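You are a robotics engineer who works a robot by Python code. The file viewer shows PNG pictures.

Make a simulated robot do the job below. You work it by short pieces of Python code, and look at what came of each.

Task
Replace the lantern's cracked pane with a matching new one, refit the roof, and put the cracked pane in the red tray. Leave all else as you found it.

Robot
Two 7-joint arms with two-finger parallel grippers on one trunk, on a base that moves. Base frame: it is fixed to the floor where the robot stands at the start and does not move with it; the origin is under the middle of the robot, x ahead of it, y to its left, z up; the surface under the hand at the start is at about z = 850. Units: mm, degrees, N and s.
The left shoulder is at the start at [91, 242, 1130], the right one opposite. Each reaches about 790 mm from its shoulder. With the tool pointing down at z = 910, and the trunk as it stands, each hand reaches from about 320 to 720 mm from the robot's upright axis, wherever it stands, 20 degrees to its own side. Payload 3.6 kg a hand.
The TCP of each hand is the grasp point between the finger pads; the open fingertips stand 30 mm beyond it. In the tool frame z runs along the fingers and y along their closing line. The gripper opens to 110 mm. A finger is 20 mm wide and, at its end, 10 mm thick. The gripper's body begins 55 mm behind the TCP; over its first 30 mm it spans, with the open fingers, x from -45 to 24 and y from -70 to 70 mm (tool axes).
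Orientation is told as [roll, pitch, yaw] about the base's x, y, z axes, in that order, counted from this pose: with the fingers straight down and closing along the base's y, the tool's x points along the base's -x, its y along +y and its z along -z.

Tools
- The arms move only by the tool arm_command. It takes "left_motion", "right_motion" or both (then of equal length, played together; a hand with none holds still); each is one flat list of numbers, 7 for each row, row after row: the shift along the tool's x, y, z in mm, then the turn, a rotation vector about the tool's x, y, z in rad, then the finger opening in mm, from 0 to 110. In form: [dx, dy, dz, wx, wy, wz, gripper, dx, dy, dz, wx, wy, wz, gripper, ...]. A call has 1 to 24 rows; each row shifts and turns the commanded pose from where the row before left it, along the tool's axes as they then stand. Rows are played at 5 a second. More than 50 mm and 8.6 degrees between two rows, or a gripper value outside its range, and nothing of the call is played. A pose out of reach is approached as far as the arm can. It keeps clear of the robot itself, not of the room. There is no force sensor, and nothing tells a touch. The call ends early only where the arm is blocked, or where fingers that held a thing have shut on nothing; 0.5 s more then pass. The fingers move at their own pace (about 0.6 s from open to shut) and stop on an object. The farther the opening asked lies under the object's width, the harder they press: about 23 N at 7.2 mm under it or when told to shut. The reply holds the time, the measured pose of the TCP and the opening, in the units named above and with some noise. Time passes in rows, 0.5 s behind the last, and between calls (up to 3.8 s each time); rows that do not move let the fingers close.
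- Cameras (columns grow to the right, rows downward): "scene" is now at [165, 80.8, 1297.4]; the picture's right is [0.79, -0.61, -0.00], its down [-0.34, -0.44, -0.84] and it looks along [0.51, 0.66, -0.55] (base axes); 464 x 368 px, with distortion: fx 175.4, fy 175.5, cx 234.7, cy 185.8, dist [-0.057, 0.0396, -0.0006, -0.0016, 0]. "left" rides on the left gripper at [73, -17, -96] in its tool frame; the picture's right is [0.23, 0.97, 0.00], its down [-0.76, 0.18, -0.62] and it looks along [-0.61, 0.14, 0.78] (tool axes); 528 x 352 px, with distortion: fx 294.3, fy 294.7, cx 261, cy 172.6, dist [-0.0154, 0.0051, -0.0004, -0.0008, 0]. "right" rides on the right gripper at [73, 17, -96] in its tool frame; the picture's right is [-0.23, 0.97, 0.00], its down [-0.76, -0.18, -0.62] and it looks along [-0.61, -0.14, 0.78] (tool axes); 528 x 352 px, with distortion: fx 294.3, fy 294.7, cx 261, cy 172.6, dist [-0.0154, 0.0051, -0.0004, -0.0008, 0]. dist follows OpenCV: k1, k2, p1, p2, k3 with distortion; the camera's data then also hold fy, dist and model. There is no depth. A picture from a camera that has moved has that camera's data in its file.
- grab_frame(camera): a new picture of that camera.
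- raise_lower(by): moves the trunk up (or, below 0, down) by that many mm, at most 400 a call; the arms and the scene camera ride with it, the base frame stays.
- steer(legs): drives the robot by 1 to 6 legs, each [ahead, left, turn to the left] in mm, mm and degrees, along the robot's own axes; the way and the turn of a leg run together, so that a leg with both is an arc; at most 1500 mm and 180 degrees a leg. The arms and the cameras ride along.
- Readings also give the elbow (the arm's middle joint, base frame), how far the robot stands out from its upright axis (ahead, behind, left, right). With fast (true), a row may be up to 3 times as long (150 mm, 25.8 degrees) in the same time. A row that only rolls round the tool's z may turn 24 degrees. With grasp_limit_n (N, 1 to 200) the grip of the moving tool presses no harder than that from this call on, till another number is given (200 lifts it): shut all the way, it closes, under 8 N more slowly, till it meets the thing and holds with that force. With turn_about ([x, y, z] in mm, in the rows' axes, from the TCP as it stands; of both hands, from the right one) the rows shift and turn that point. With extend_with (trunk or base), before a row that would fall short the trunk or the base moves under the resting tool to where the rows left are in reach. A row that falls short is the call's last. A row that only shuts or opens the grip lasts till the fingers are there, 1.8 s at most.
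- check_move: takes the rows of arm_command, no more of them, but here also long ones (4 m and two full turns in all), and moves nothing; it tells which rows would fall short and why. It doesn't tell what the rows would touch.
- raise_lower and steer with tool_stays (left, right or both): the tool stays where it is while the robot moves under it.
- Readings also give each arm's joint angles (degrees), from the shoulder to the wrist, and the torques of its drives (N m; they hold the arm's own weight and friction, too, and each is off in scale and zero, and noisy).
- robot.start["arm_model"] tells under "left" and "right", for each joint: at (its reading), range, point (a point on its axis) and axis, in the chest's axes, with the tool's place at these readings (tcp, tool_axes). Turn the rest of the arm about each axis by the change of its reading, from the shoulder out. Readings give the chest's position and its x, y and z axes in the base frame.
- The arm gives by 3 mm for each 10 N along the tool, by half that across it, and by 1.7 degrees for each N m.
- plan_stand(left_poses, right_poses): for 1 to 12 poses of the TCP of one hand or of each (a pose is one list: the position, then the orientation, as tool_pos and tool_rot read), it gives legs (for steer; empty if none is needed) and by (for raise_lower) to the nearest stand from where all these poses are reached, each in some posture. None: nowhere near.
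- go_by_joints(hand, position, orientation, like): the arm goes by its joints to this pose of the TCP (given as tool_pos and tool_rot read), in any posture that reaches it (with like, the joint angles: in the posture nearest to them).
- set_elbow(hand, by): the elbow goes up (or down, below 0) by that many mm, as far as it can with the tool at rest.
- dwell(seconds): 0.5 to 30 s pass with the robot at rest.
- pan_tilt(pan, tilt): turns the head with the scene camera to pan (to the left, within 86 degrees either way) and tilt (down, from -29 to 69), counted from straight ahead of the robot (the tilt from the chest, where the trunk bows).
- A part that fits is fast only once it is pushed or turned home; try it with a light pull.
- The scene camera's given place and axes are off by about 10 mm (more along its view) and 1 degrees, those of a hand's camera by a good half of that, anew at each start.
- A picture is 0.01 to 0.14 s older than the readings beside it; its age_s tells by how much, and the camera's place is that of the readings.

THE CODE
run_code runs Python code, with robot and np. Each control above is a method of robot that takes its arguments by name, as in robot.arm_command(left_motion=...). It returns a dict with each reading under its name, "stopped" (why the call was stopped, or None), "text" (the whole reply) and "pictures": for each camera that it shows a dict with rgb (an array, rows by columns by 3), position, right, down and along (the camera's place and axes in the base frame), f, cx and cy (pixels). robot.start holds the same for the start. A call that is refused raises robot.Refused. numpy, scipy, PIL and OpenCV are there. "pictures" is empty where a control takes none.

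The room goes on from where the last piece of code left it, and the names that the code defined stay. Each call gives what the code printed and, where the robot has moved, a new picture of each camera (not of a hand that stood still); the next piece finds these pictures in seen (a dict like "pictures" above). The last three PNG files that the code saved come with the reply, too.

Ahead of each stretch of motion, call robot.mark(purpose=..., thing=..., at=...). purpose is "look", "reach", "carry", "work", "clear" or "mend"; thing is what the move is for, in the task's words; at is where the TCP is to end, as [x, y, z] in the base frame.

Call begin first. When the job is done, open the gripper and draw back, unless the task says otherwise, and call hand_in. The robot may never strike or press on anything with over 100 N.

Request:
begin()

```text
The code runs in /workdir/runs/start0.
time_s: 0.0
left_tool_pos: [364.6, 438.5, 1054.7]
left_tool_rot: [0.0, 0.0, 0.0]
left_grip_width: 109.8
left_joint angles: [24.9, 117.2, -9.0, 119.1, 146.2, -98.8, 52.2]
left_joint torques: [4.63, 9.43, 5.67, -2.73, 0.05, -0.13, 0.09]
left_elbow: [84.7, 519.8, 1268.4]
right_tool_pos: [412.3, 2.6, 1112.6]
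right_tool_rot: [0.0, 0.1, 0.0]
right_grip_width: 110.0
right_joint angles: [131.4, 12.8, -91.5, 97.9, -96.5, 111.1, -131.0]
right_joint torques: [12.66, 1.37, 6.84, -3.32, 0.1, 0.04, 0.01]
right_elbow: [363.6, -283.5, 1281.3]
trunk travel left (down, up): [-247.0, 516.0]
robot x, y, heading: [-4.7, 1.2, -0.2]
stands out: [471.0, 270.0, 596.0, 334.0]
chest position: [71.7, -0.3, 1134.1]
chest axes: [[0.9798, 0.0, -0.1999], [0.0, 1.0, -0.0002], [0.1999, 0.0002, 0.9798]]
head pan, tilt: [52.5, 33.3]
at 0 s; pictures: scene, right, left
```

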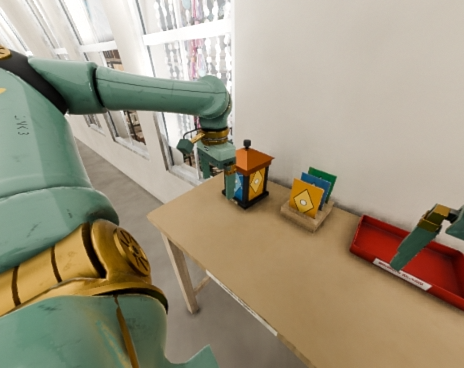

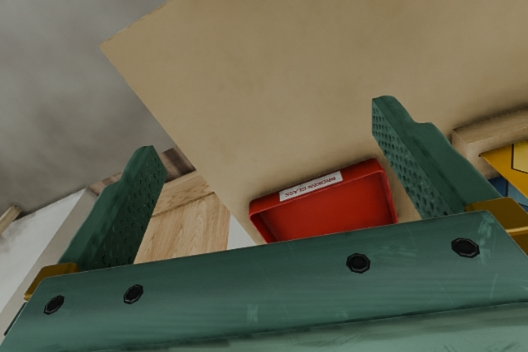

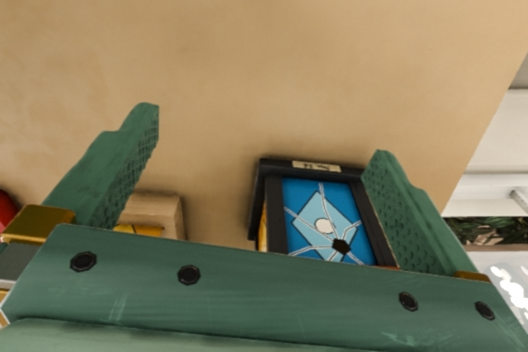

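```python
import cv2, json
from PIL import Image
S=robot.start
print(S.keys())
for k,v in S['pictures'].items():
    print(k,{a:(b if a!='rgb' else b.shape) for a,b in v.items()})
print(S['arm_model'])
def save(p,name,box=None,s=3):
    im=p['rgb'] if isinstance(p,dict) else p
    if box: im=im[box[1]:box[3],box[0]:box[2]]
    im=cv2.resize(im,None,fx=s,fy=s,interpolation=cv2.INTER_CUBIC)
    Image.fromarray(im).save(name)
save(S['pictures']['scene'],'a.png',(190,120,350,250),7)
save(S['pictures']['left'],'b.png',(200,120,440,300),5)
save(S['pictures']['scene'],'c.png',None,3)
```

```text
dict_keys(['stopped', 'text', 'time_s', 'left_tool_pos', 'left_tool_rot', 'left_grip_width', 'left_joint angles', 'left_joint torques', 'left_elbow', 'right_tool_pos', 'right_tool_rot', 'right_grip_width', 'right_joint angles', 'right_joint torques', 'right_elbow', 'trunk travel left (down, up)', 'robot x, y, heading', 'stands out', 'chest position', 'chest axes', 'head pan, tilt', 'pictures', 'arm_model'])
scene {'position': array([ 165. ,   80.8, 1297.4]), 'right': array([ 7.931e-01, -6.090e-01, -3.000e-04]), 'down': array([-0.3352, -0.4361, -0.8352]), 'along': array([ 0.5085,  0.6625, -0.55  ]), 'f': 175.4, 'cx': 234.7, 'cy': 185.8, 'fy': 175.5, 'dist': array([-0.057 ,  0.0396, -0.0006, -0.0016,  0.    ]), 'model': 'radial', 'age_s': 0.036, 'rgb': (368, 464, 3)}
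right {'position': array([ 338.1,   18.1, 1209. ]), 'right': array([ 2.289e-01,  9.734e-01, -1.000e-04]), 'down': array([ 0.7624, -0.1792,  0.6219]), 'along': array([ 0.6053, -0.1425, -0.7831]), 'f': 294.3, 'cx': 261.0, 'cy': 172.6, 'fy': 294.7, 'dist': array([-0.0154,  0.0051, -0.0004, -0.0008,  0.    ]), 'model': 'radial', 'age_s': 0.029, 'rgb': (352, 528, 3)}
left {'position': array([ 290.1,  422.4, 1152.2]), 'right': array([-0.2285,  0.9735,  0.0013]), 'down': array([0.761 , 0.1778, 0.624 ]), 'along': array([ 0.6073,  0.1435, -0.7814]), 'f': 294.3, 'cx': 261.0, 'cy': 172.6, 'fy': 294.7, 'dist': array([-0.0154,  0.0051, -0.0004, -0.0008,  0.    ]), 'model': 'radial', 'age_s': 0.034, 'rgb': (352, 528, 3)}
{'left': {'at': [24.92, 117.2, -9.02, 119.06, 146.2, -98.84, 52.24], 'range': [[-66.0, 170.0], [-23.0, 147.0], [-147.0, 147.0], [2.0, 144.0], [-164.0, 164.0], [-164.0, 164.0], [-172.0, 172.0]], 'point': [[19.4, 173.5, 0.2], [19.4, 241.5, 0.2], [1.3, 324.7, 39.0], [-12.9, 521.1, 138.0], [81.2, 510.7, 157.5], [262.9, 438.3, 167.8], [273.9, 438.4, 113.9]], 'axis': [[0.0, -1.0, -0.0002], [0.9067, 0.0, 0.4218], [0.1928, -0.8894, -0.4146], [0.2284, 0.4516, -0.8625], [-0.9278, 0.3694, -0.0523], [-0.7705, -0.5314, 0.352], [-0.201, -0.0009, 0.9796]], 'slides': [False, False, False, False, False, False, False], 'tcp': [301.0, 438.5, -18.4], 'tool_axes': [[-0.9796, -0.001, -0.201], [-0.0012, 1.0, 0.0007], [0.201, 0.0009, -0.9796]]}, 'right': {'at': [131.37, 12.75, -91.45, 97.86, -96.51, 111.13, -131.04], 'range': [[-66.0, 170.0], [-23.0, 147.0], [-147.0, 147.0], [2.0, 144.0], [-164.0, 164.0], [-164.0, 164.0], [-172.0, 172.0]], 'point': [[19.4, -173.9, 0.1], [19.4, -241.9, 0.1], [87.9, -262.6, 60.5], [253.0, -282.4, 205.1], [282.3, -193.1, 227.7], [298.0, 2.0, 235.1], [309.0, 2.0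, 181.2]], 'axis': [[0.0, -1.0, -0.0002], [0.6613, 0.0002, -0.7501], [0.7316, -0.2208, 0.645], [-0.6569, 0.0246, 0.7536], [0.0805, 0.996, 0.0377], [-0.5402, 0.5693, -0.6197], [0.1992, 0.0008, -0.98]], 'slides': [False, False, False, False, False, False, False], 'tcp': [335.9, 2.1, 48.9], 'tool_axes': [[-0.98, 0.0006, -0.1992], [0.0004, 1.0, 0.0009], [0.1992, 0.0008, -0.98]]}}
at 0 s; pictures: a.png, b.png, c.png
```

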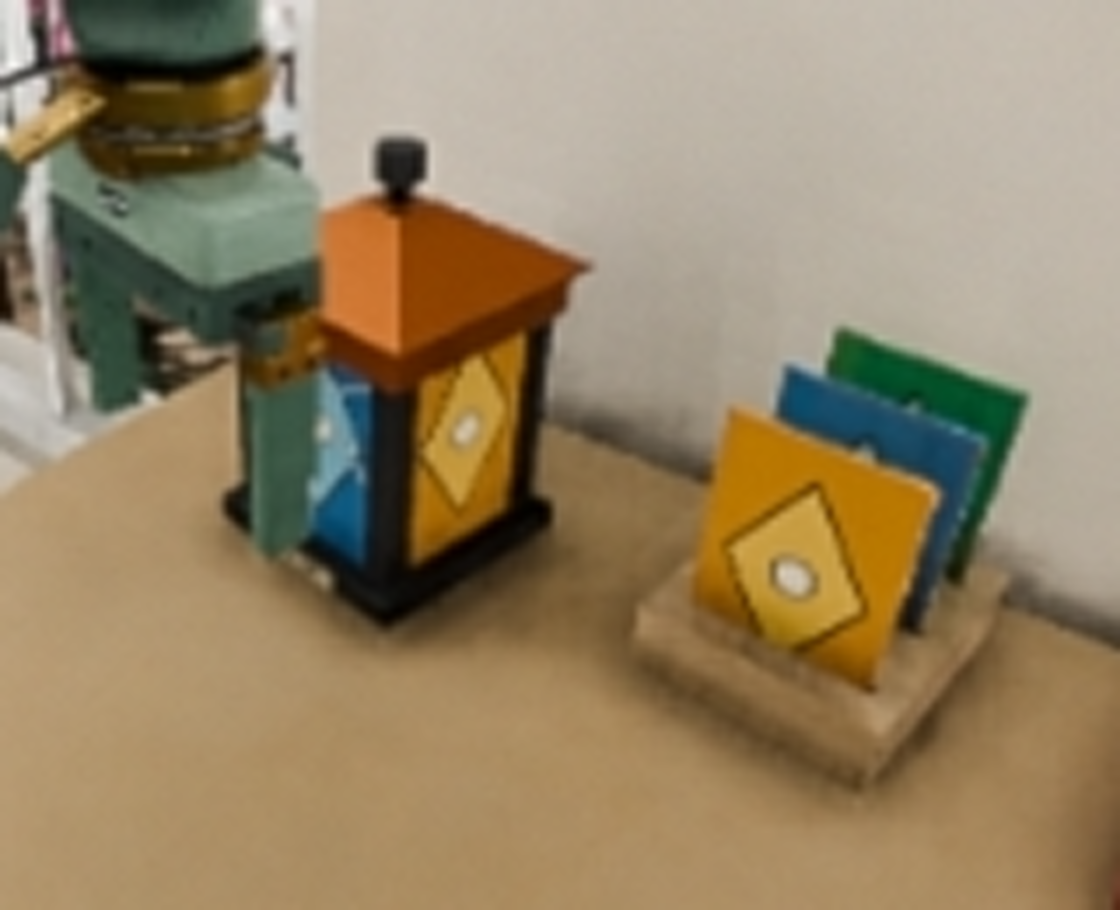

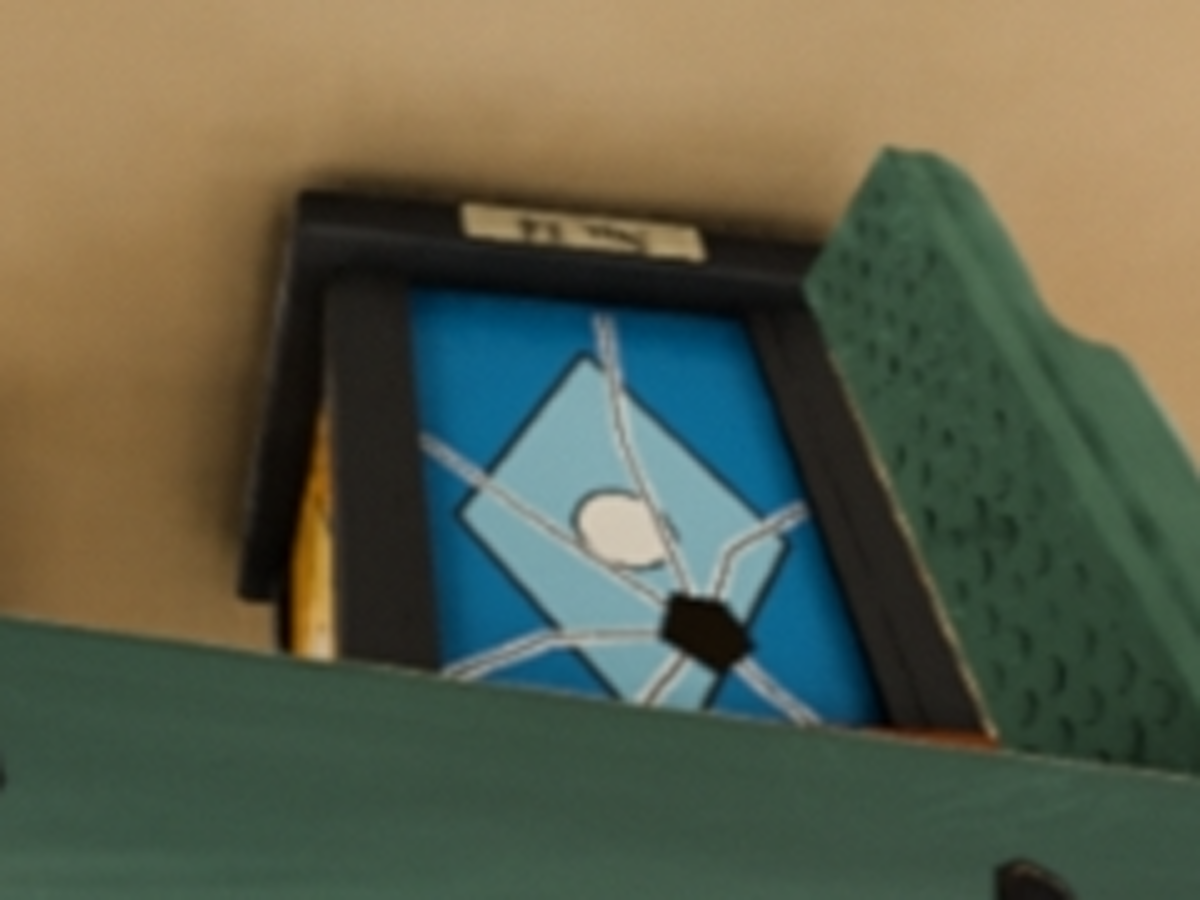

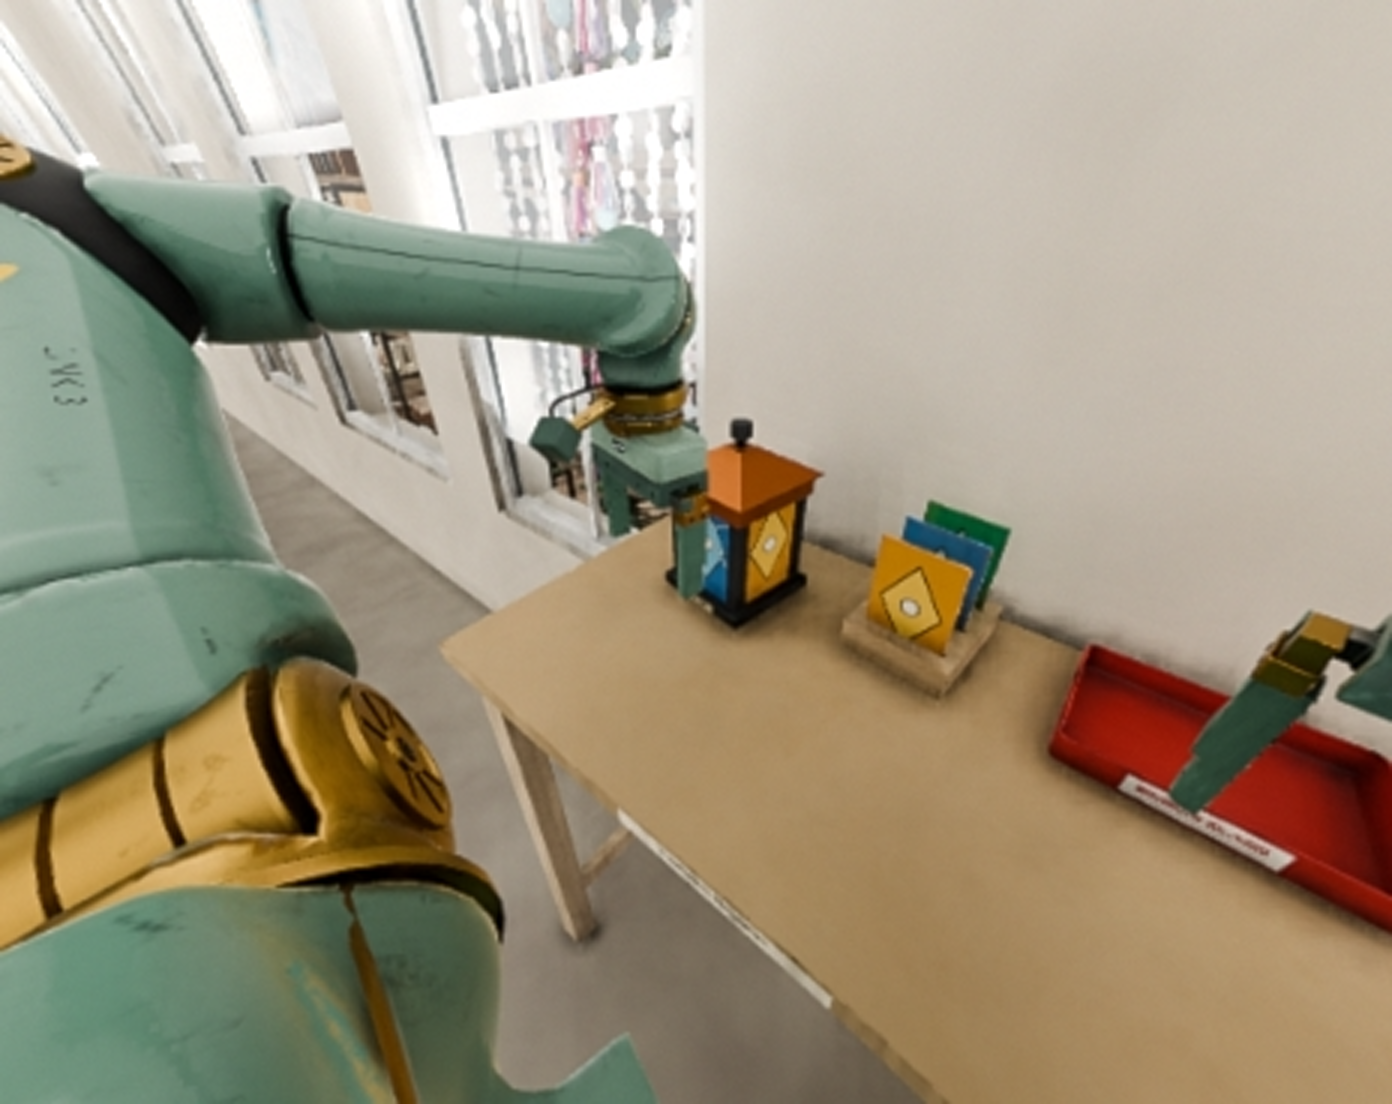

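```python
from scipy.spatial.transform import Rotation as Rot
from scipy.optimize import least_squares
np.set_printoptions(precision=1,suppress=True)
def K(p): return np.array([[p['f'],0,p['cx']],[0,p['fy'],p['cy']],[0,0,1.]])
def Rm(p):
    M=np.array([p['right'],p['down'],p['along']]).T
    u,s,vt=np.linalg.svd(M); return u@vt
def ray(p,u,v):
    n=cv2.undistortPointsIter(np.array([[[u,v]]],float),K(p),np.array(p['dist']),None,None,(3,100,1e-9))[0,0] if hasattr(cv2,'undistortPointsIter') else cv2.undistortPoints(np.array([[[u,v]]],float),K(p),np.array(p['dist']))[0,0]
    d=Rm(p)@np.array([n[0],n[1],1]); return d/np.linalg.norm(d)
def onz(p,u,v,z):
    d=ray(p,u,v); o=np.array(p['position']); return o+d*(z-o[2])/d[2]
def proj(p,X):
    X=np.atleast_2d(np.array(X,float)); c=(X-p['position'])@Rm(p)
    return cv2.projectPoints(c,np.zeros(3),np.zeros(3),K(p),np.array(p['dist']))[0][:,0]
def tri(obs):
    A=np.zeros((3,3));b=np.zeros(3)
    for p,u,v in obs:
        d=ray(p,u,v);M=np.eye(3)-np.outer(d,d);A+=M;b+=M@p['position']
    X=np.linalg.solve(A,b)
    return X,[np.round(proj(p,X)[0]-[u,v],1) for p,u,v in obs]
def uz(x,y,box,s): return ((x+.5)/s-.5+box[0],(y+.5)/s-.5+box[1])
sc=S['pictures']['scene'];lf=S['pictures']['left'];rt=S['pictures']['right']
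A=lambda x,y:uz(x,y,(190,120),7)
B=lambda x,y:uz(x,y,(200,120),5)
C=lambda x,y:uz(x,y,(0,0),3)
for n,q in dict(lf=(388,622),lr=(550,522),ll=(225,515),rackf=(865,785),rackl=(635,642),rackr=(1003,605)).items(): print(n,onz(sc,*A(*q),850))
print(onz(lf,*B(301,191),850),onz(lf,*B(820,246),850))
print(tri([(sc,*A(388,622)),(lf,*B(301,191))]))
for n,q in dict(tc=(442,648),te=(950,1100),trl=(1052,755),te2=(670,515),tb=(1050,640)).items(): print(n,onz(sc,*C(*q),850))
print(onz(rt,100,44,850),onz(rt,250,222,850),onz(rt,378,160,850))
```

```text
lf [513.1 468.7 850. ]
lr [653.6 479.1 850. ]
ll [498.3 608.1 850. ]
rackf [616.9 237.3 850. ]
rackl [609.  373.3 850. ]
rackr [800.8 263.3 850. ]
[502. 471. 850.] [488.3 606.8 850. ]
(array([511.8, 471.9, 844.1]), [array([-0.8,  0.8]), array([-1. ,  3.5])])
tc [197.2 658.1 850. ]
te [333.6  56.1 850. ]
trl [636.3 124.2 850. ]
te2 [614.4 768.1 850. ]
tb [811.7 202.3 850. ]
[ 387.5 -185.5  850. ] [721.3 -92.4 850. ] [632.5 130.5 850. ]
at 0 s; pictures: none, as the robot has not moved
```

```python
def vert(p,u,v,xy):
    d=ray(p,u,v);o=np.array(p['position']);t=np.dot(np.array(xy)-o[:2],d[:2])/np.dot(d[:2],d[:2]);return o+t*d
for n,q in dict(ktop=(400,143),kbot=(402,185),apex=(402,198)).items(): print(n,vert(sc,*A(*q),(574,544)))
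print('eave',vert(sc,*A(400,356),(513,469)),vert(sc,*A(592,266),(653,479)),vert(sc,*A(398,391),(520,476)))
print('rack top',vert(sc,*A(880,738),(617,237)))
for n,q in dict(f=(880,738),l=(637,607),r=(1008,572),ybl=(693,602),ybr=(873,688),bbr=(915,632),gbr=(957,583)).items(): print(n,onz(sc,*A(*q),880))
for n,q,b in [('ytl',(730,407),(693,602)),('ytr',(938,487),(873,688)),('btr',(987,437),(915,632)),('gtr',(1028,396),(957,583))]: print(n,vert(sc,*A(*q),onz(sc,*A(*b),880)[:2]))
for z in (875,885):
  print([onz(sc,*C(*q),z) for q in [(1050,745),(1088,645),(1385,750)]],[onz(rt,*q,z) for q in [(249,213),(383,170)]])
r=robot.plan_stand(left_poses=[[570,545,1070,0,0,6],[570,545,1130,0,0,6]],right_poses=[[515,540,1000,0,0,-84],[515,540,1150,0,0,-84],[700,315,1000,0,0,-84],[700,315,1150,0,0,-84]]);print(r['text'])
r=robot.plan_stand(left_poses=[[570,545,1070,0,0,6],[570,545,1130,0,0,6],[515,540,1000,0,0,-84],[515,540,1150,0,0,-84],[700,315,1000,0,0,-84],[700,315,1150,0,0,-84]]);print(r['text'])
```

```text
ktop [ 574.8  543.3 1088.9]
kbot [ 576.1  542.1 1066.3]
apex [ 576.3  541.9 1059.1]
eave [ 513.5  468.5 1016.8] [ 656.3  474.9 1022.5] [519.9 476.1 991.8]
rack top [616.6 238.1 881.2]
f [618.  238.6 880. ]
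l [601.5 371.3 880. ]
r [788.1 263.6 880. ]
ybl [628.3 355.6 880. ]
ybr [645.5 259.3 880. ]
bbr [700.4 268.8 880. ]
gbr [756.2 276.2 880. ]
ytl [627.1 357.8 999.7]
ytr [645.  260.6 998.6]
btr [700.8 267.6 999.5]
gtr [756.6 275.2 998.2]
[array([620.1, 128. , 875. ]), array([802.6, 163.4, 875. ]), array([859.7, -53.1, 875. ])] [array([673.4, -80.8, 875. ]), array([632. , 129.9, 875. ])]
[array([609.4, 126.9, 885. ]), array([787.5, 161.4, 885. ]), array([843.2, -49.9, 885. ])] [array([663.4, -77.9, 885. ]), array([623.2, 126.6, 885. ])]
legs: [[150.0, 300.0, 0.0], [0.0, 0.0, 30.0]]
by: 100.0
legs: [[150.0, 75.0, 0.0]]
by: 0.0
at 0 s; pictures: scene
```

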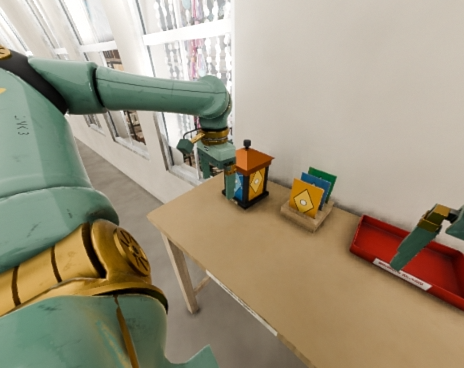

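```python
robot.mark(purpose="look",thing="red tray and table edge",at=S['right_tool_pos'])
r=robot.pan_tilt(pan=12,tilt=48);print(r['text'])
sc2=robot.grab_frame(camera='scene')['pictures']['scene'];save(sc2,'a.png',None,3)
```

```text
time_s: 1.5
left_tool_pos: [364.6, 438.5, 1054.7]
left_tool_rot: [0.0, 0.0, 0.0]
left_grip_width: 109.8
left_joint angles: [24.9, 117.2, -9.0, 119.1, 146.2, -98.8, 52.2]
left_joint torques: [4.65, 9.67, 6.0, -2.82, 0.05, -0.12, 0.06]
left_elbow: [84.7, 519.8, 1268.4]
right_tool_pos: [412.3, 2.6, 1112.6]
right_tool_rot: [0.0, 0.1, 0.0]
right_grip_width: 110.0
right_joint angles: [131.4, 12.8, -91.5, 97.9, -96.5, 111.1, -131.0]
right_joint torques: [12.85, 1.44, 6.68, -3.25, 0.07, 0.13, 0.07]
right_elbow: [363.6, -283.5, 1281.3]
trunk travel left (down, up): [-247.0, 516.0]
robot x, y, heading: [-4.7, 1.2, -0.2]
stands out: [471.0, 270.0, 596.0, 334.0]
chest position: [71.7, -0.3, 1134.1]
chest axes: [[0.9798, 0.0, -0.1999], [0.0, 1.0, -0.0002], [0.1999, 0.0002, 0.9798]]
head pan, tilt: [12.1, 48.0]
at 1 s; pictures: scene, a.png
```

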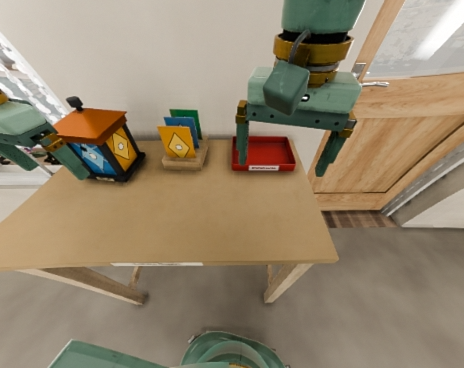

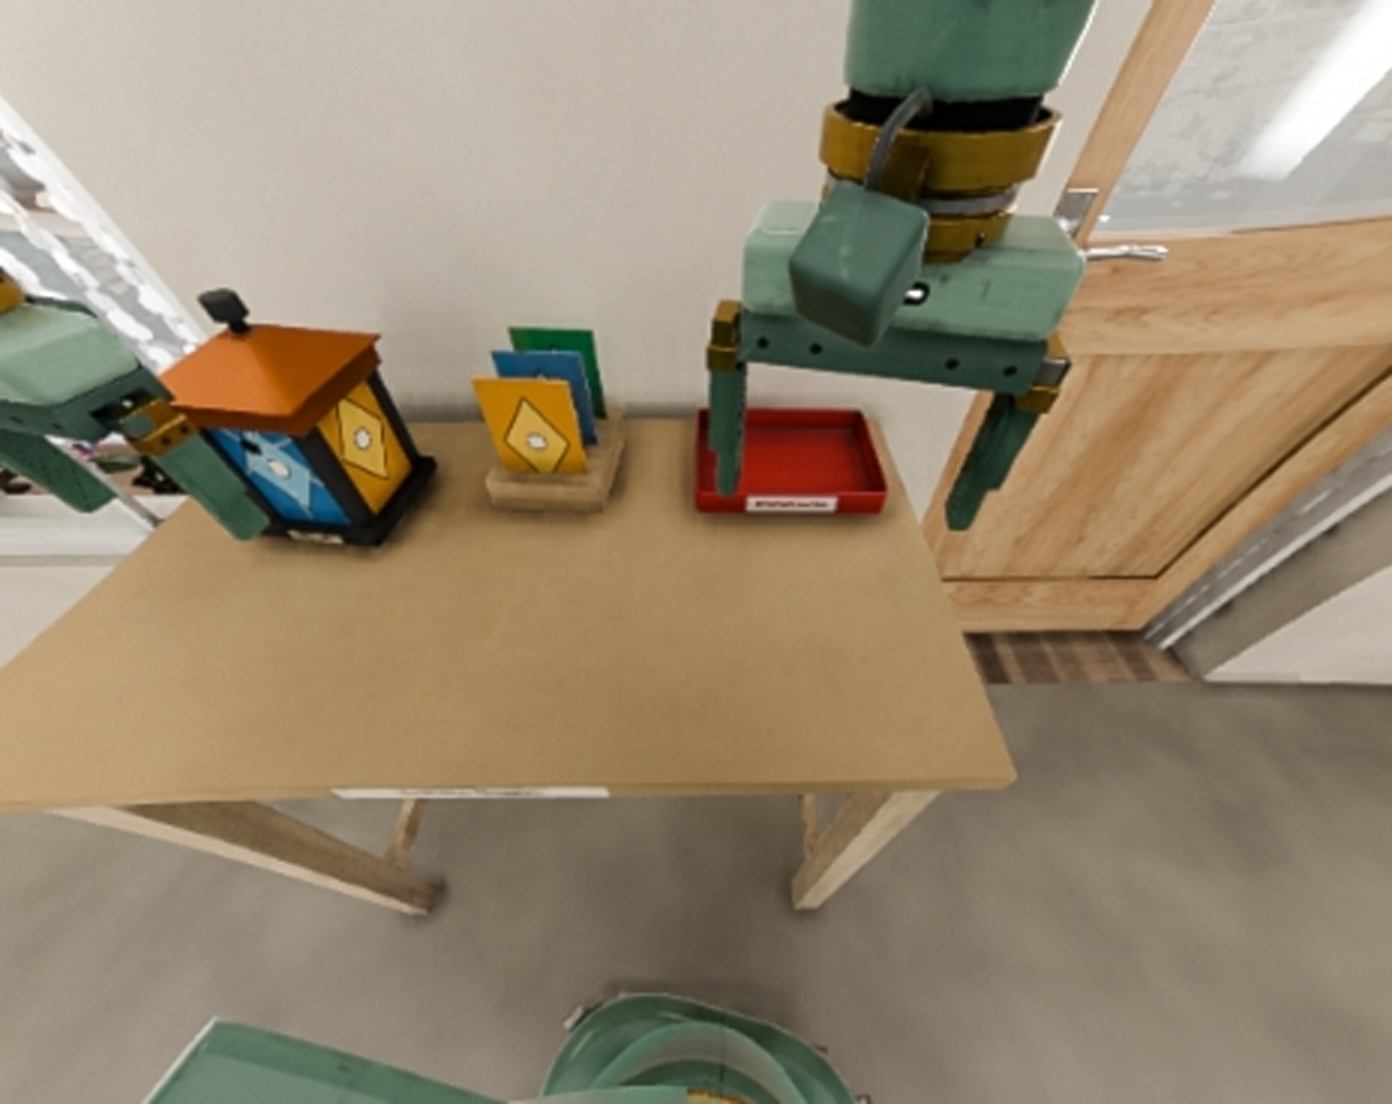

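```python
print(sc2['position'])
for n,q,z in [('legL',(425,912),0),('legL2',(438,885),0),('legR',(795,907),0),('basefront',(740,1012),200),('basefront',(740,1012),850),('basecorner',(600,1003),200),('basecorner2',(545,1085),200),('corner',(1016,772),850),('edgeL',(0,800),850),('trayFL',(697,511),850),('trayFR',(882,512),850),('backR',(878,420),850),('backL',(450,422),850)]: print(n,onz(sc2,*C(*q),z))
print(vert(sc2,*C(886,491),onz(sc2,*C(882,512),850)[:2]))
for q in [(695,492),(887,491),(862,409),(697,408)]: print(onz(sc2,*C(*q),882))
AM=S['arm_model']
def fk(h,q):
    m=AM[h];R=np.eye(3);t=np.zeros(3);pts=[]
    for i in range(7):
        a=np.array(m['axis'][i]);a/=np.linalg.norm(a);p=np.array(m['point'][i])
        pts.append(R@p+t)
        Ri=Rot.from_rotvec(a*np.radians(q[i]-m['at'][i])).as_matrix()
        t=R@(p-Ri@p)+t;R=R@Ri
    return R@np.array(m['tcp'])+t,R@np.array(m['tool_axes']).T,np.array(pts)
R0=np.diag([-1.,1,-1])
def RR(rpy): return Rot.from_euler('xyz',rpy,degrees=True).as_matrix()@R0
def rpy(R): return Rot.from_matrix(R@R0).as_euler('xyz',degrees=True)
def chest(x,y,h,dz=0):
    Rz=Rot.from_euler('z',h,degrees=True).as_matrix()
    return np.array([x,y,0])+Rz@np.array([76,0,1134+dz]),Rz@np.array(S['chest axes']).T
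def ik(h,P,R,ch,q0):
    Pc=ch[1].T@(np.array(P)-ch[0]);Rc=ch[1].T@R;rg=np.array(AM[h]['range'])
    def f(q):
        p,r,_=fk(h,q);return np.r_[p-Pc,300*Rot.from_matrix(r@Rc.T).as_rotvec(),0.02*(q-q0)]
    s=least_squares(f,np.clip(q0,rg[:,0]+3.1,rg[:,1]-3.1),bounds=(rg[:,0]+3,rg[:,1]-3),max_nfev=60)
    return s.x,np.linalg.norm(s.fun[:6])
for st in [(100,270,13),(130,290,22),(150,280,20)]:
    ch=chest(*st);print(st)
    q=np.array(AM['right']['at'])
    for P,o in [([515,540,1150],[0,0,-84]),([515,540,1010],[0,0,-84]),([700,315,1150],[0,0,-80]),([700,315,1000],[0,0,-80]),([760,40,990],[0,0,-78])]:
        q,e=ik('right',P,RR(o),ch,q);print(' R',P,q,round(e,1))
    q=np.array(AM['left']['at'])
    for P,o in [([574,544,1130],[0,0,6]),([574,544,1080],[0,0,6]),([400,640,1100],[0,0,6]),([380,590,950],[0,0,6])]:
        q,e=ik('left',P,RR(o),ch,q);print(' L',P,q,round(e,1))
```

```text
[ 190.2   18.9 1273. ]
legL [235.9 615.3   0. ]
legL2 [284.5 615.4   0. ]
legR [ 403.4 -126.3    0. ]
basefront [213.4 -33.1 200. ]
basefront [199.3  -1.6 850. ]
basecorner [178.2 184.7 200. ]
basecorner2 [ 79.  231.7 200. ]
corner [ 388.9 -194.9  850. ]
edgeL [215.1 561.2 850. ]
trayFL [634.2 123.6 850. ]
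trayFR [678.9 -91.  850. ]
backR [876.1 -88.5 850. ]
backL [743.3 510.7 850. ]
[679.6 -87.9 881.4]
[630.8 124.8 882. ]
[679.1 -88.8 882. ]
[846.6 -59.1 882. ]
[800.1 160.5 882. ]
(100, 270, 13)
 R [515, 540, 1150] [ 131.2  -20.   -90.    48.6 -104.3  122.1  -54. ] 19.0
 R [515, 540, 1010] [ 112.2  -20.   -90.1   57.2 -116.2  112.4  -42.3] 2.8
 R [700, 315, 1150] [ 128.7    9.6 -100.    53.3 -110.7  127.5  -88.5] 0.0
 R [700, 315, 1000] [ 111.7   16.6  -95.9   69.9 -115.5  110.4  -69.9] 0.0
 R [760, 40, 990] [ 115.1   49.3 -103.3   73.6 -115.8  109.1 -100.8] 0.0
 L [574, 544, 1130] [ -54.4  144.    89.9   92.1  154.8 -126.2   96. ] 19.6
 L [574, 544, 1080] [ -60.4  144.    90.    94.8  147.4 -121.7   95. ] 10.1
 L [400, 640, 1100] [ -33.3  112.8   72.1  125.6  161.  -124.    94.3] 0.0
 L [380, 590, 950] [-51.  115.5  62.  141.  124.3 -95.2  94.8] 5.2
(130, 290, 22)
 R [515, 540, 1150] [ 132.1   -5.7  -90.1   68.8 -101.8  120.9  -38.9] 0.0
 R [515, 540, 1010] [ 115.4   -3.   -93.3   82.5 -109.6  106.6  -23. ] 0.0
 R [700, 315, 1150] [ 135.6   32.  -104.    81.6 -105.   123.   -72.4] 0.0
 R [700, 315, 1000] [ 118.2   37.7 -102.6   94.7 -110.2  104.9  -55.9] 0.0
 R [760, 40, 990] [ 126.4   72.5 -112.5   92.3 -118.8  111.1  -97.7] 0.0
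 L [574, 544, 1130] [ -53.3  144.    90.   102.6  149.3 -112.3   89.2] 76.3
 L [574, 544, 1080] [ -59.5  144.    90.   105.2  142.2 -109.    89.2] 68.9
 L [400, 640, 1100] [ -45.2  124.4   85.1  125.2  159.8 -120.7   96. ] 0.0
 L [380, 590, 950] [-63.  128.5  75.8 141.  124.3 -97.6 101.7] 0.4
(150, 280, 20)
 R [515, 540, 1150] [ 133.   -11.   -89.4   65.3 -100.7  120.5  -38.6] 0.0
 R [515, 540, 1010] [ 116.1   -8.5  -93.2   79.5 -108.4  105.9  -22.3] 0.0
 R [700, 315, 1150] [ 135.2   28.5 -102.3   82.6 -103.4  121.7  -68.9] 0.0
 R [700, 315, 1000] [ 117.8   33.6 -101.7   95.7 -109.5  104.3  -52.5] 0.0
 R [760, 40, 990] [ 126.1   70.6 -112.1   96.6 -117.5  110.   -93. ] 0.0
 L [574, 544, 1130] [ -52.4  144.    90.   102.3  153.3 -117.7   94. ] 44.6
 L [574, 544, 1080] [ -58.8  144.    90.   105.3  145.8 -114.    94. ] 36.8
 L [400, 640, 1100] [ -33.3  117.9   74.   129.8  161.  -117.9   92.1] 0.0
 L [380, 590, 950] [-36.  132.2  45.2 141.  123.8 -75.   85.6] 22.9
at 1 s; pictures: none, as the robot has not moved
```

```python
last=r
def pose(h,r=None):
    r=r or last
    return np.array(r[h+'_tool_pos'],float),RR(r[h+'_tool_rot'])
def row(P0,Ra,P1,Rb,g):
    return list(Ra.T@(np.array(P1)-P0))+list(Rot.from_matrix(Ra.T@Rb).as_rotvec())+[g]
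def chk(h,wps,g=50):
    P,R=pose(h);rows=[]
    for p,o in wps:
        Rb=RR(o) if np.ndim(o)==1 else o
        rows+=row(P,R,p,Rb,g);P,R=np.array(p,float),Rb
    t=robot.check_move(**{h+'_motion':[float(x) for x in rows]})['text'];print(t)
chk('left',[([507,69,1050],[0,0,-16]),([507,69,990],[0,0,-16])])
chk('left',[([507,110,1050],[0,0,-12]),([507,110,990],[0,0,-12])])
ch=chest(130,285,20,100)
rng=np.random.default_rng(0);rg=np.array(AM['left']['range'])
for yaw in (6,-84):
  for q0 in ([115,25,-95,90,100,-110,0],[115,25,95,90,100,-110,0],[115,25,-95,90,-100,110,0],[80,25,-45,90,150,-110,50]):
    q,e=ik('left',[574,544,1150],RR([0,0,yaw]),ch,np.array(q0,float));print(yaw,q,round(e,1),ch[0]+ch[1]@fk('left',q)[2][3])
```

```text
left hand would fall short: row 1, 2 (row 1: joint 2 at its end (1 is at the shoulder); short by 65.0 mm and 3.0 degrees; another posture of the arm reaches the last pose; with extend_with the robot looks for a place from which the rows are in reach)
left hand would fall short: row 1, 2 (row 1: joint 2 at its end (1 is at the shoulder); short by 29.0 mm and 1.0 degrees; another posture of the arm reaches the last pose; with extend_with the robot looks for a place from which the rows are in reach)
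6 [ 132.8   22.6 -112.1   94.4  147.4  -96.    78.6] 0.0 [ 349.3  722.8 1376. ]
6 [ 104.8   24.1  -74.3   94.4  145.4 -135.8  108.3] 0.0 [ 379.6  740.9 1255. ]
6 [ 126.8   24.4 -103.8   94.4  -99.7  103.6 -160.1] 0.0 [ 355.6  733.9 1350.3]
6 [ 110.7   25.2  -82.4   94.4  143.7 -125.7  100.9] 0.0 [ 373.   743.9 1281.3]
-84 [ 119.2   25.4  -93.6   94.4  143.5 -113.5    2.2] 0.0 [ 363.9  741.8 1317.7]
-84 [116.7 -20.  144.    5.  -19.7 148.5  32.9] 130.1 [ 444.7  560.2 1286.1]
-84 [ 112.4   25.4  -84.5   94.4 -122.1  123.2  103.6] 0.0 [ 371.2  744.1 1288.5]
-84 [  99.2   22.2  -66.7   94.4  149.4 -147.7   27.5] 0.0 [ 386.   734.4 1229.7]
at 1 s; pictures: scene
```

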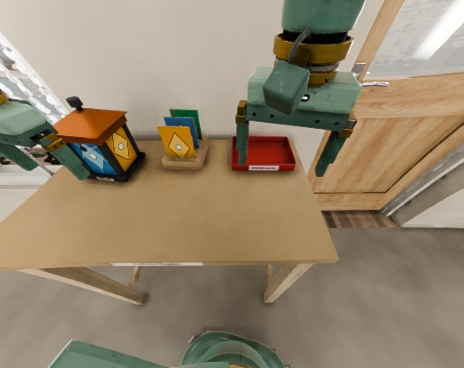

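```python
print('wall',onz(sc2,*C(1000,632),0),onz(sc2,*C(1300,683),0),onz(sc2,*C(1000,683),0))
def tiltR(head,dip,side):
    # tool z along heading, dipping; side=+1: tool x to the left
    z=np.array([np.cos(np.radians(head))*np.cos(np.radians(dip)),np.sin(np.radians(head))*np.cos(np.radians(dip)),-np.sin(np.radians(dip))])
    x=side*np.array([-np.sin(np.radians(head)),np.cos(np.radians(head)),0]);return np.array([x,np.cross(z,x),z]).T
print(rpy(tiltR(12,90,1)))
for st in [(110,280,22),(115,270,24),(120,290,20)]:
    ch=chest(*st);print(st)
    q=np.array(AM['right']['at'])
    for P,o in [([515,540,1170],RR([0,0,-84])),([515,540,1010],RR([0,0,-84])),([692,315,1160],RR([0,0,-80])),([692,315,1000],RR([0,0,-80])),([700,25,1000],tiltR(12,50,1)),([705,25,920],tiltR(12,35,1))]:
        q,e=ik('right',P,o,ch,q);print(' R',P,q,round(e,1))
    q=np.array([125,25,-95,94,144,-112,92.])
    for P,o in [([545,541,1150],[0,0,6]),([574,544,1085],[0,0,6]),([400,760,1130],[0,0,6])]:
        q,e=ik('left',P,RR(o),ch,q);print(' L',P,q,round(e,1))
        if P[0]==545: qa=q
for t in np.linspace(0,1,9):
    p,R,_=fk('left',np.array(AM['left']['at'])*(1-t)+qa*t);print(ch[0]+ch[1]@p,rpy(ch[1]@R))
```

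```text
wall [1208.3 -649.6    0. ] [ 1204.3 -1410.3     0. ] [1032.9 -623.4    0. ]
[  0.   0. -78.]
(110, 280, 22)
 R [515, 540, 1170] [ 134.6   -8.9  -93.1   58.3 -101.1  124.4  -48.2] 0.0
 R [515, 540, 1010] [ 115.4   -4.3  -94.3   76.6 -109.3  106.8  -27.9] 0.0
 R [692, 315, 1160] [ 136.1   28.6 -105.3   75.3 -104.8  124.1  -76.2] 0.0
 R [692, 315, 1000] [ 117.8   35.2 -103.    90.2 -109.7  104.8  -57.9] 0.0
 R [700, 25, 1000] [ 118.1  100.6 -101.3  130.2 -137.9   77.4  -67.3] 0.0
 R [705, 25, 920] [ 146.9  116.  -144.   130.9 -161.    57.3  -60.3] 9.2
 L [545, 541, 1150] [ 132.6   20.4  -95.5   84.   160.5 -121.9   90.4] 0.0
 L [574, 544, 1085] [ 123.5   19.   -95.3   83.   149.1 -116.1   86.5] 0.0
 L [400, 760, 1130] [ 146.4   61.6 -111.4  104.9  161.  -129.1   72.5] 0.0
(115, 270, 24)
 R [515, 540, 1170] [ 134.4   -8.   -93.    59.1 -101.4  124.4  -46.4] 0.0
 R [515, 540, 1010] [ 115.2   -3.4  -94.2   77.2 -109.6  107.   -26.2] 0.0
 R [692, 315, 1160] [ 136.6   30.7 -105.    77.9 -105.1  124.4  -73.7] 0.0
 R [692, 315, 1000] [ 118.1   37.3 -102.9   92.6 -110.1  105.   -55.6] 0.0
 R [700, 25, 1000] [ 117.8  103.8 -100.5  132.9 -139.2   79.2  -66.8] 0.0
 R [705, 25, 920] [ 152.5  125.8 -143.8  133.  -161.    63.8  -71.9] 10.9
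 L [545, 541, 1150] [ 132.1   19.2  -95.    82.8  160.4 -122.4   88.8] 0.0
 L [574, 544, 1085] [ 123.    17.7  -94.7   81.7  149.  -116.6   85. ] 0.0
 L [400, 760, 1130] [ 140.9   60.4 -105.5  102.7  161.  -131.6   72.7] 0.0
(120, 290, 20)
 R [515, 540, 1170] [ 135.    -9.7  -91.8   60.4 -100.4  123.7  -46.7] 0.0
 R [515, 540, 1010] [ 115.7   -5.6  -94.    78.3 -108.8  106.3  -26.7] 0.0
 R [692, 315, 1160] [ 136.1   27.8 -104.5   76.9 -104.   123.6  -75.5] 0.0
 R [692, 315, 1000] [ 117.8   34.2 -102.6   91.7 -109.5  104.5  -57.3] 0.0
 R [700, 25, 1000] [ 117.9   99.7 -101.4  130.6 -137.2   76.7  -67.5] 0.0
 R [705, 25, 920] [ 145.   113.5 -144.   131.4 -161.    55.3  -57.7] 8.7
 L [545, 541, 1150] [ 134.2   23.6  -96.2   89.3  161.  -120.5   93.3] 0.0
 L [574, 544, 1085] [ 124.9   22.4  -96.    88.7  149.4 -114.7   89.8] 0.0
 L [400, 760, 1130] [ 161.5   63.  -127.7  109.7  161.  -122.6   68.7] 0.1
[ 315.1  827.7 1055.7] [ 0.  -0.1 20.1]
[ 325.   828.1 1037.1] [-12.7  -1.5  27.2]
[ 356.5  810.6 1021.5] [-23.9  -0.1  29.1]
[ 402.   777.1 1018.6] [-31.9   1.9  26.3]
[ 450.1  730.6 1031.3] [-35.4   3.4  20.3]
[ 491.   676.7 1056.2] [-33.7   4.1  13.5]
[ 519.4  622.4 1086.8] [-26.7   4.1   7.9]
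[ 536.2  575.3 1118.1] [-15.    3.2   5.3]
[ 545.  541. 1150.] [-0. -0.  6.]
at 1 s; pictures: none, as the robot has not moved
```

```python
ch=chest(120,280,22,100)
for hd,side in ((12,1),(-5,1),(-78,-1)):
  for dip in (60,45,33):
    R=tiltR(hd,dip,side);tip=np.array([740,35,855])+68*np.array([np.cos(np.radians(hd)),np.sin(np.radians(hd)),0]);P=tip-R[:,2]*130
    for q0 in ([100,80,-100,120,-130,70,-70],[60,60,-60,120,-130,70,-70]):
        q,e=ik('right',P,R,ch,np.array(q0,float));print(hd,dip,P,q,round(e,1),ch[0]+ch[1]@fk('right',q)[2][3])
q=np.array([120,25,-95,94,144,-112,92.])
for P,o in [([490,550,1185],[0,0,6]),([574,544,1085],[0,0,6]),([400,760,1130],[0,0,6])]:
    q,e=ik('left',P,RR(o),ch,q);print(' L',P,q,round(e,1))
```

```text
12 60 [742.9  35.6 967.6] [  95.8   87.  -103.   114.9 -138.4   60.4  -55.7] 0.0 [ 455.4 -179.9 1219.3]
12 60 [742.9  35.6 967.6] [  56.2   86.7  -61.9  114.9 -139.5   62.7  -58. ] 0.0 [ 452.3 -181.1 1209. ]
12 45 [716.6  30.  946.9] [ 129.    97.4 -144.   122.7 -161.    47.3  -38.2] 14.1 [ 406.6 -201.3 1198.7]
12 45 [716.6  30.  946.9] [ 129.    97.4 -144.   122.7 -161.    47.3  -38.2] 14.1 [ 406.6 -201.3 1198.7]
12 33 [699.9  26.5 925.8] [ 131.1  114.8 -144.   124.5 -161.    34.9  -48.8] 55.0 [ 325.5 -211.2 1152.9]
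12 33 [699.9  26.5 925.8] [ 131.1  114.8 -144.   124.5 -161.    34.9  -48.8] 55.0 [ 325.5 -211.2 1152.9]
-5 60 [743.   34.7 967.6] [  95.1   83.5 -102.2  116.4 -149.2   72.7  -37.4] 0.0 [ 471.5 -169.9 1217.1]
-5 60 [743.   34.7 967.6] [  56.4   82.8  -60.6  116.4 -152.    77.4  -42.5] 0.0 [ 465.  -172.  1194.9]
-5 45 [716.2  37.1 946.9] [ 129.9   86.6 -144.   121.8 -161.    63.1  -23.2] 45.2 [ 454.7 -180.5 1226.6]
-5 45 [716.2  37.1 946.9] [ 129.9   86.5 -144.   121.8 -161.    63.1  -23.2] 45.2 [ 454.7 -180.5 1226.6]
-5 33 [699.1  38.6 925.8] [ 137.2  114.4 -144.   125.9 -161.    51.2  -45.9] 103.3 [ 335.4 -208.1 1145.2]
-5 33 [699.1  38.6 925.8] [ 137.2  114.3 -144.   125.9 -161.    51.2  -45.9] 103.3 [ 335.5 -208.1 1145.2]
-78 60 [740.6  32.1 967.6] [ 122.3   56.2 -137.7   98.9 -132.7   98.3 -157.2] 0.0 [ 563.5  -69.5 1277.7]
-78 60 [740.6  32.1 967.6] [ 103.3   62.8 -110.4   98.9 -150.5  114.9 -169. ] 0.0 [ 553.1  -91.7 1225.5]
-78 45 [735.   58.4 946.9] [ 117.5   40.8 -144.    95.9 -135.7  103.9 -147.4] 0.0 [ 596.8    6.  1275.9]
-78 45 [735.   58.4 946.9] [ 111.2   45.9 -132.9   95.9 -146.9  114.  -154.5] 0.0 [ 592.6  -15.8 1249.8]
-78 33 [731.5  75.1 925.8] [ 109.3   31.3 -144.    89.2 -141.8  114.2 -147.1] 0.0 [ 610.1   58.2 1244.1]
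-78 33 [731.5  75.1 925.8] [ 108.8   31.8 -143.1   89.2 -143.   115.2 -147.8] 0.0 [ 609.9   55.8 1242.1]
 L [490, 550, 1185] [ 127.5   32.2  -94.3  108.2  151.  -113.    96.7] 0.0
 L [574, 544, 1085] [ 111.8   22.4  -95.8   92.1  133.3 -106.5   86.9] 0.0
 L [400, 760, 1130] [ 119.7   70.1  -94.2  115.7  143.7 -122.7   72.7] 0.0
at 1 s; pictures: none, as the robot has not moved
```

```python
for hd,side in ((102,1),(90,1)):
  q=np.array([110,60,-100,100,-110,100,-100.])
  for dip in (90,75,60,45,30,22):
    R=tiltR(hd,dip,side);tip=np.array([740,35,855])+68*np.array([np.cos(np.radians(hd)),np.sin(np.radians(hd)),0]);P=tip-R[:,2]*130
    q,e=ik('right',P,R,ch,q);print(hd,dip,P,q,round(e,1),ch[0]+ch[1]@fk('right',q)[2][3],ch[0]+ch[1]@fk('right',q)[2][5])
```

```text
102 90 [725.9 101.5 985. ] [ 110.    66.8 -111.   100.  -116.    91.3 -164.6] 0.0 [ 539.2 -109.4 1241.8] [ 725.8  101.6 1175. ]
102 75 [732.9  68.6 980.6] [ 132.7   70.  -142.    98.9  -90.1   68.2 -169. ] 23.8 [ 515.2 -130.9 1274.6] [ 724.6   35.4 1163.6]
102 60 [739.4  37.9 967.6] [ 112.2   81.  -118.4  100.6  -90.    65.8 -169. ] 75.2 [ 482.6 -162.5 1230.5] [ 707.1   -2.9 1141.5]
102 45 [745.   11.6 946.9] [  29.9   81.6  -32.2  100.5  -90.    66.  -169. ] 127.5 [ 453.  -176.9 1180.3] [ 694.2  -30.1 1116.3]
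102 30 [749.3  -8.6 920. ] [   5.2   71.1   -2.    98.8  -90.    68.9 -169. ] 178.1 [ 425.8 -175.5 1125.9] [ 684.9  -51.7 1089.7]
102 22 [750.9 -16.4 903.7] [   2.5   64.6    4.6   97.3  -90.    71.6 -169. ] 203.4 [ 412.3 -168.  1095.8] [ 681.   -62.4 1074.7]
90 90 [740. 103. 985.] [ 108.9   65.  -109.8   96.1 -115.4   91.5 -154.8] 0.0 [ 545.7 -101.3 1240.7] [ 739.9  103.1 1175. ]
90 75 [740.   69.4 980.6] [ 104.9   75.1 -106.1   94.1 -100.6   80.  -165.6] 0.0 [ 508.6 -141.5 1228.5] [ 739.9   20.2 1164.1]
90 60 [740.   38.  967.6] [  80.4   82.9  -83.3   95.8  -89.9   69.2 -169. ] 34.8 [ 472.6 -168.6 1209.3] [ 717.4  -31.5 1137.8]
90 45 [740.   11.1 946.9] [   7.8   77.8   -7.    97.5  -90.    67.2 -169. ] 84.2 [ 435.3 -181.7 1159.2] [ 693.1  -60.2 1107.9]
90 30 [740.   -9.6 920. ] [  -3.5   66.7    8.9   97.4  -90.    67.6 -169. ] 134.4 [ 404.1 -177.2 1107.7] [ 674.6  -78.9 1077. ]
90 22 [740.  -17.5 903.7] [  -4.3   60.5   13.    96.7  -90.    68.8 -169. ] 160.7 [ 389.8 -168.4 1080.2] [ 666.7  -86.4 1060.3]
at 1 s; pictures: none, as the robot has not moved
```

```python
for hd,side in ((102,-1),(45,1)):
  q=np.array([110,60,-100,100,-110,100,-50.])
  for dip in (90,75,60,45,30,22):
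    R=tiltR(hd,dip,side);tip=np.array([740,35,855])+68*np.array([np.cos(np.radians(hd)),np.sin(np.radians(hd)),0]);P=tip-R[:,2]*130
    q,e=ik('right',P,R,ch,q);print(hd,dip,P,q,round(e,1),ch[0]+ch[1]@fk('right',q)[2][3],ch[0]+ch[1]@fk('right',q)[2][5])
```

```text
102 90 [725.9 101.5 985. ] [ 100.6   67.8  -98.8  100.  -121.3   96.5   13.1] 0.0 [ 536.9 -112.3 1223.5] [ 725.8  101.6 1175. ]
102 75 [732.9  68.6 980.6] [  95.9   75.1  -95.1   93.3 -103.5   86.5   -0.1] 0.0 [ 508.7 -141.  1217.1] [ 743.    20.6 1164.1]
102 60 [739.4  37.9 967.6] [ 89.1  77.6 -92.9  81.5 -83.1  82.7 -19.5] 0.0 [ 496.7 -150.7 1208.3] [ 759.1  -54.9 1132.2]
102 45 [745.   11.6 946.9] [ 79.6  74.4 -90.8  64.  -65.   89.8 -43.4] 0.0 [ 504.7 -141.2 1188.1] [ 772.9 -119.8 1081.3]
102 30 [749.3  -8.6 920. ] [ 69.7  62.  -89.2  33.9 -58.7 114.4 -72.2] 0.0 [ 532.7  -96.7 1140. ] [ 783.5 -169.5 1015. ]
102 22 [750.9 -16.4 903.7] [ 65.7  51.2 -93.1  11.2 -61.6 136.8 -92.5] 13.5 [ 546.3  -51.4 1101.4] [ 775.  -183.   982.3]
45 90 [788.1  83.1 985. ] [ 107.8   60.7 -109.6   81.6 -111.8   91.2 -120.3] 0.0 [ 559.5  -82.3 1239.9] [ 788.    83.2 1175. ]
45 75 [764.3  59.3 980.6] [ 105.3   76.2 -106.6   97.2 -110.5   73.1 -112.6] 0.0 [ 504.2 -145.4 1228.7] [ 729.5   24.6 1164.1]
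45 60 [742.1  37.1 967.6] [ 102.2   88.8 -108.9  106.2 -104.7   49.7 -109.8] 0.0 [ 447.  -184.7 1221.2] [ 674.9  -30.  1132.2]
45 45 [723.1  18.1 946.9] [ 101.7   96.8 -118.7  108.4  -86.    22.5 -120.5] 0.0 [ 405.2 -203.1 1216.2] [ 628.   -76.8 1081.3]
45 30 [708.5   3.5 920. ] [ 123.5  106.1 -144.   107.8  -42.2   13.5 -169. ] 20.1 [ 360.7 -212.1 1182.1] [ 587.7 -107.8 1035.9]
45 22 [702.9  -2.1 903.7] [ 129.3  116.7 -144.   109.8  -51.2   19.9 -169. ] 55.1 [ 314.  -211.6 1151.2] [ 563.4 -123.3 1033.7]
at 1 s; pictures: none, as the robot has not moved
```

```python
robot.mark(purpose="reach",thing="lantern roof",at=[574,544,1090])
r=robot.raise_lower(by=100)
last=r=robot.pan_tilt(pan=0,tilt=62);print(r['text'])
sc3=robot.grab_frame(camera='scene')['pictures']['scene'];save(sc3,'a.png',None,3);print(sc3['position'],sc3['along']*100)
```

```text
time_s: 4.4
left_tool_pos: [363.4, 439.7, 1154.6]
left_tool_rot: [0.0, -0.1, -0.1]
left_grip_width: 109.8
left_joint angles: [5.9, 129.0, -6.4, 113.0, 149.2, -83.7, 38.8]
left_joint torques: [6.31, 9.09, 5.43, -3.5, 0.06, -0.09, 0.06]
left_elbow: [88.3, 488.2, 1424.3]
right_tool_pos: [411.9, 3.0, 1214.6]
right_tool_rot: [0.0, 0.2, 0.0]
right_grip_width: 110.0
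right_joint angles: [128.7, 11.0, -97.8, 90.9, -92.5, 107.8, -137.2]
right_joint torques: [13.71, 1.65, 6.48, -3.71, 0.08, 0.06, 0.04]
right_elbow: [323.0, -274.1, 1394.6]
trunk travel left (down, up): [-347.0, 416.0]
robot x, y, heading: [-4.7, 1.2, -0.2]
stands out: [471.0, 270.0, 560.0, 332.0]
chest position: [40.2, -1.0, 1233.9]
chest axes: [[0.994, 0.0, -0.1093], [0.0, 1.0, -0.0002], [0.1093, 0.0002, 0.994]]
head pan, tilt: [0.1, 61.9]
[ 132.7    0.4 1355.5] [ 47.1   0.1 -88.2]
at 4 s; pictures: scene, right, left, a.png
```

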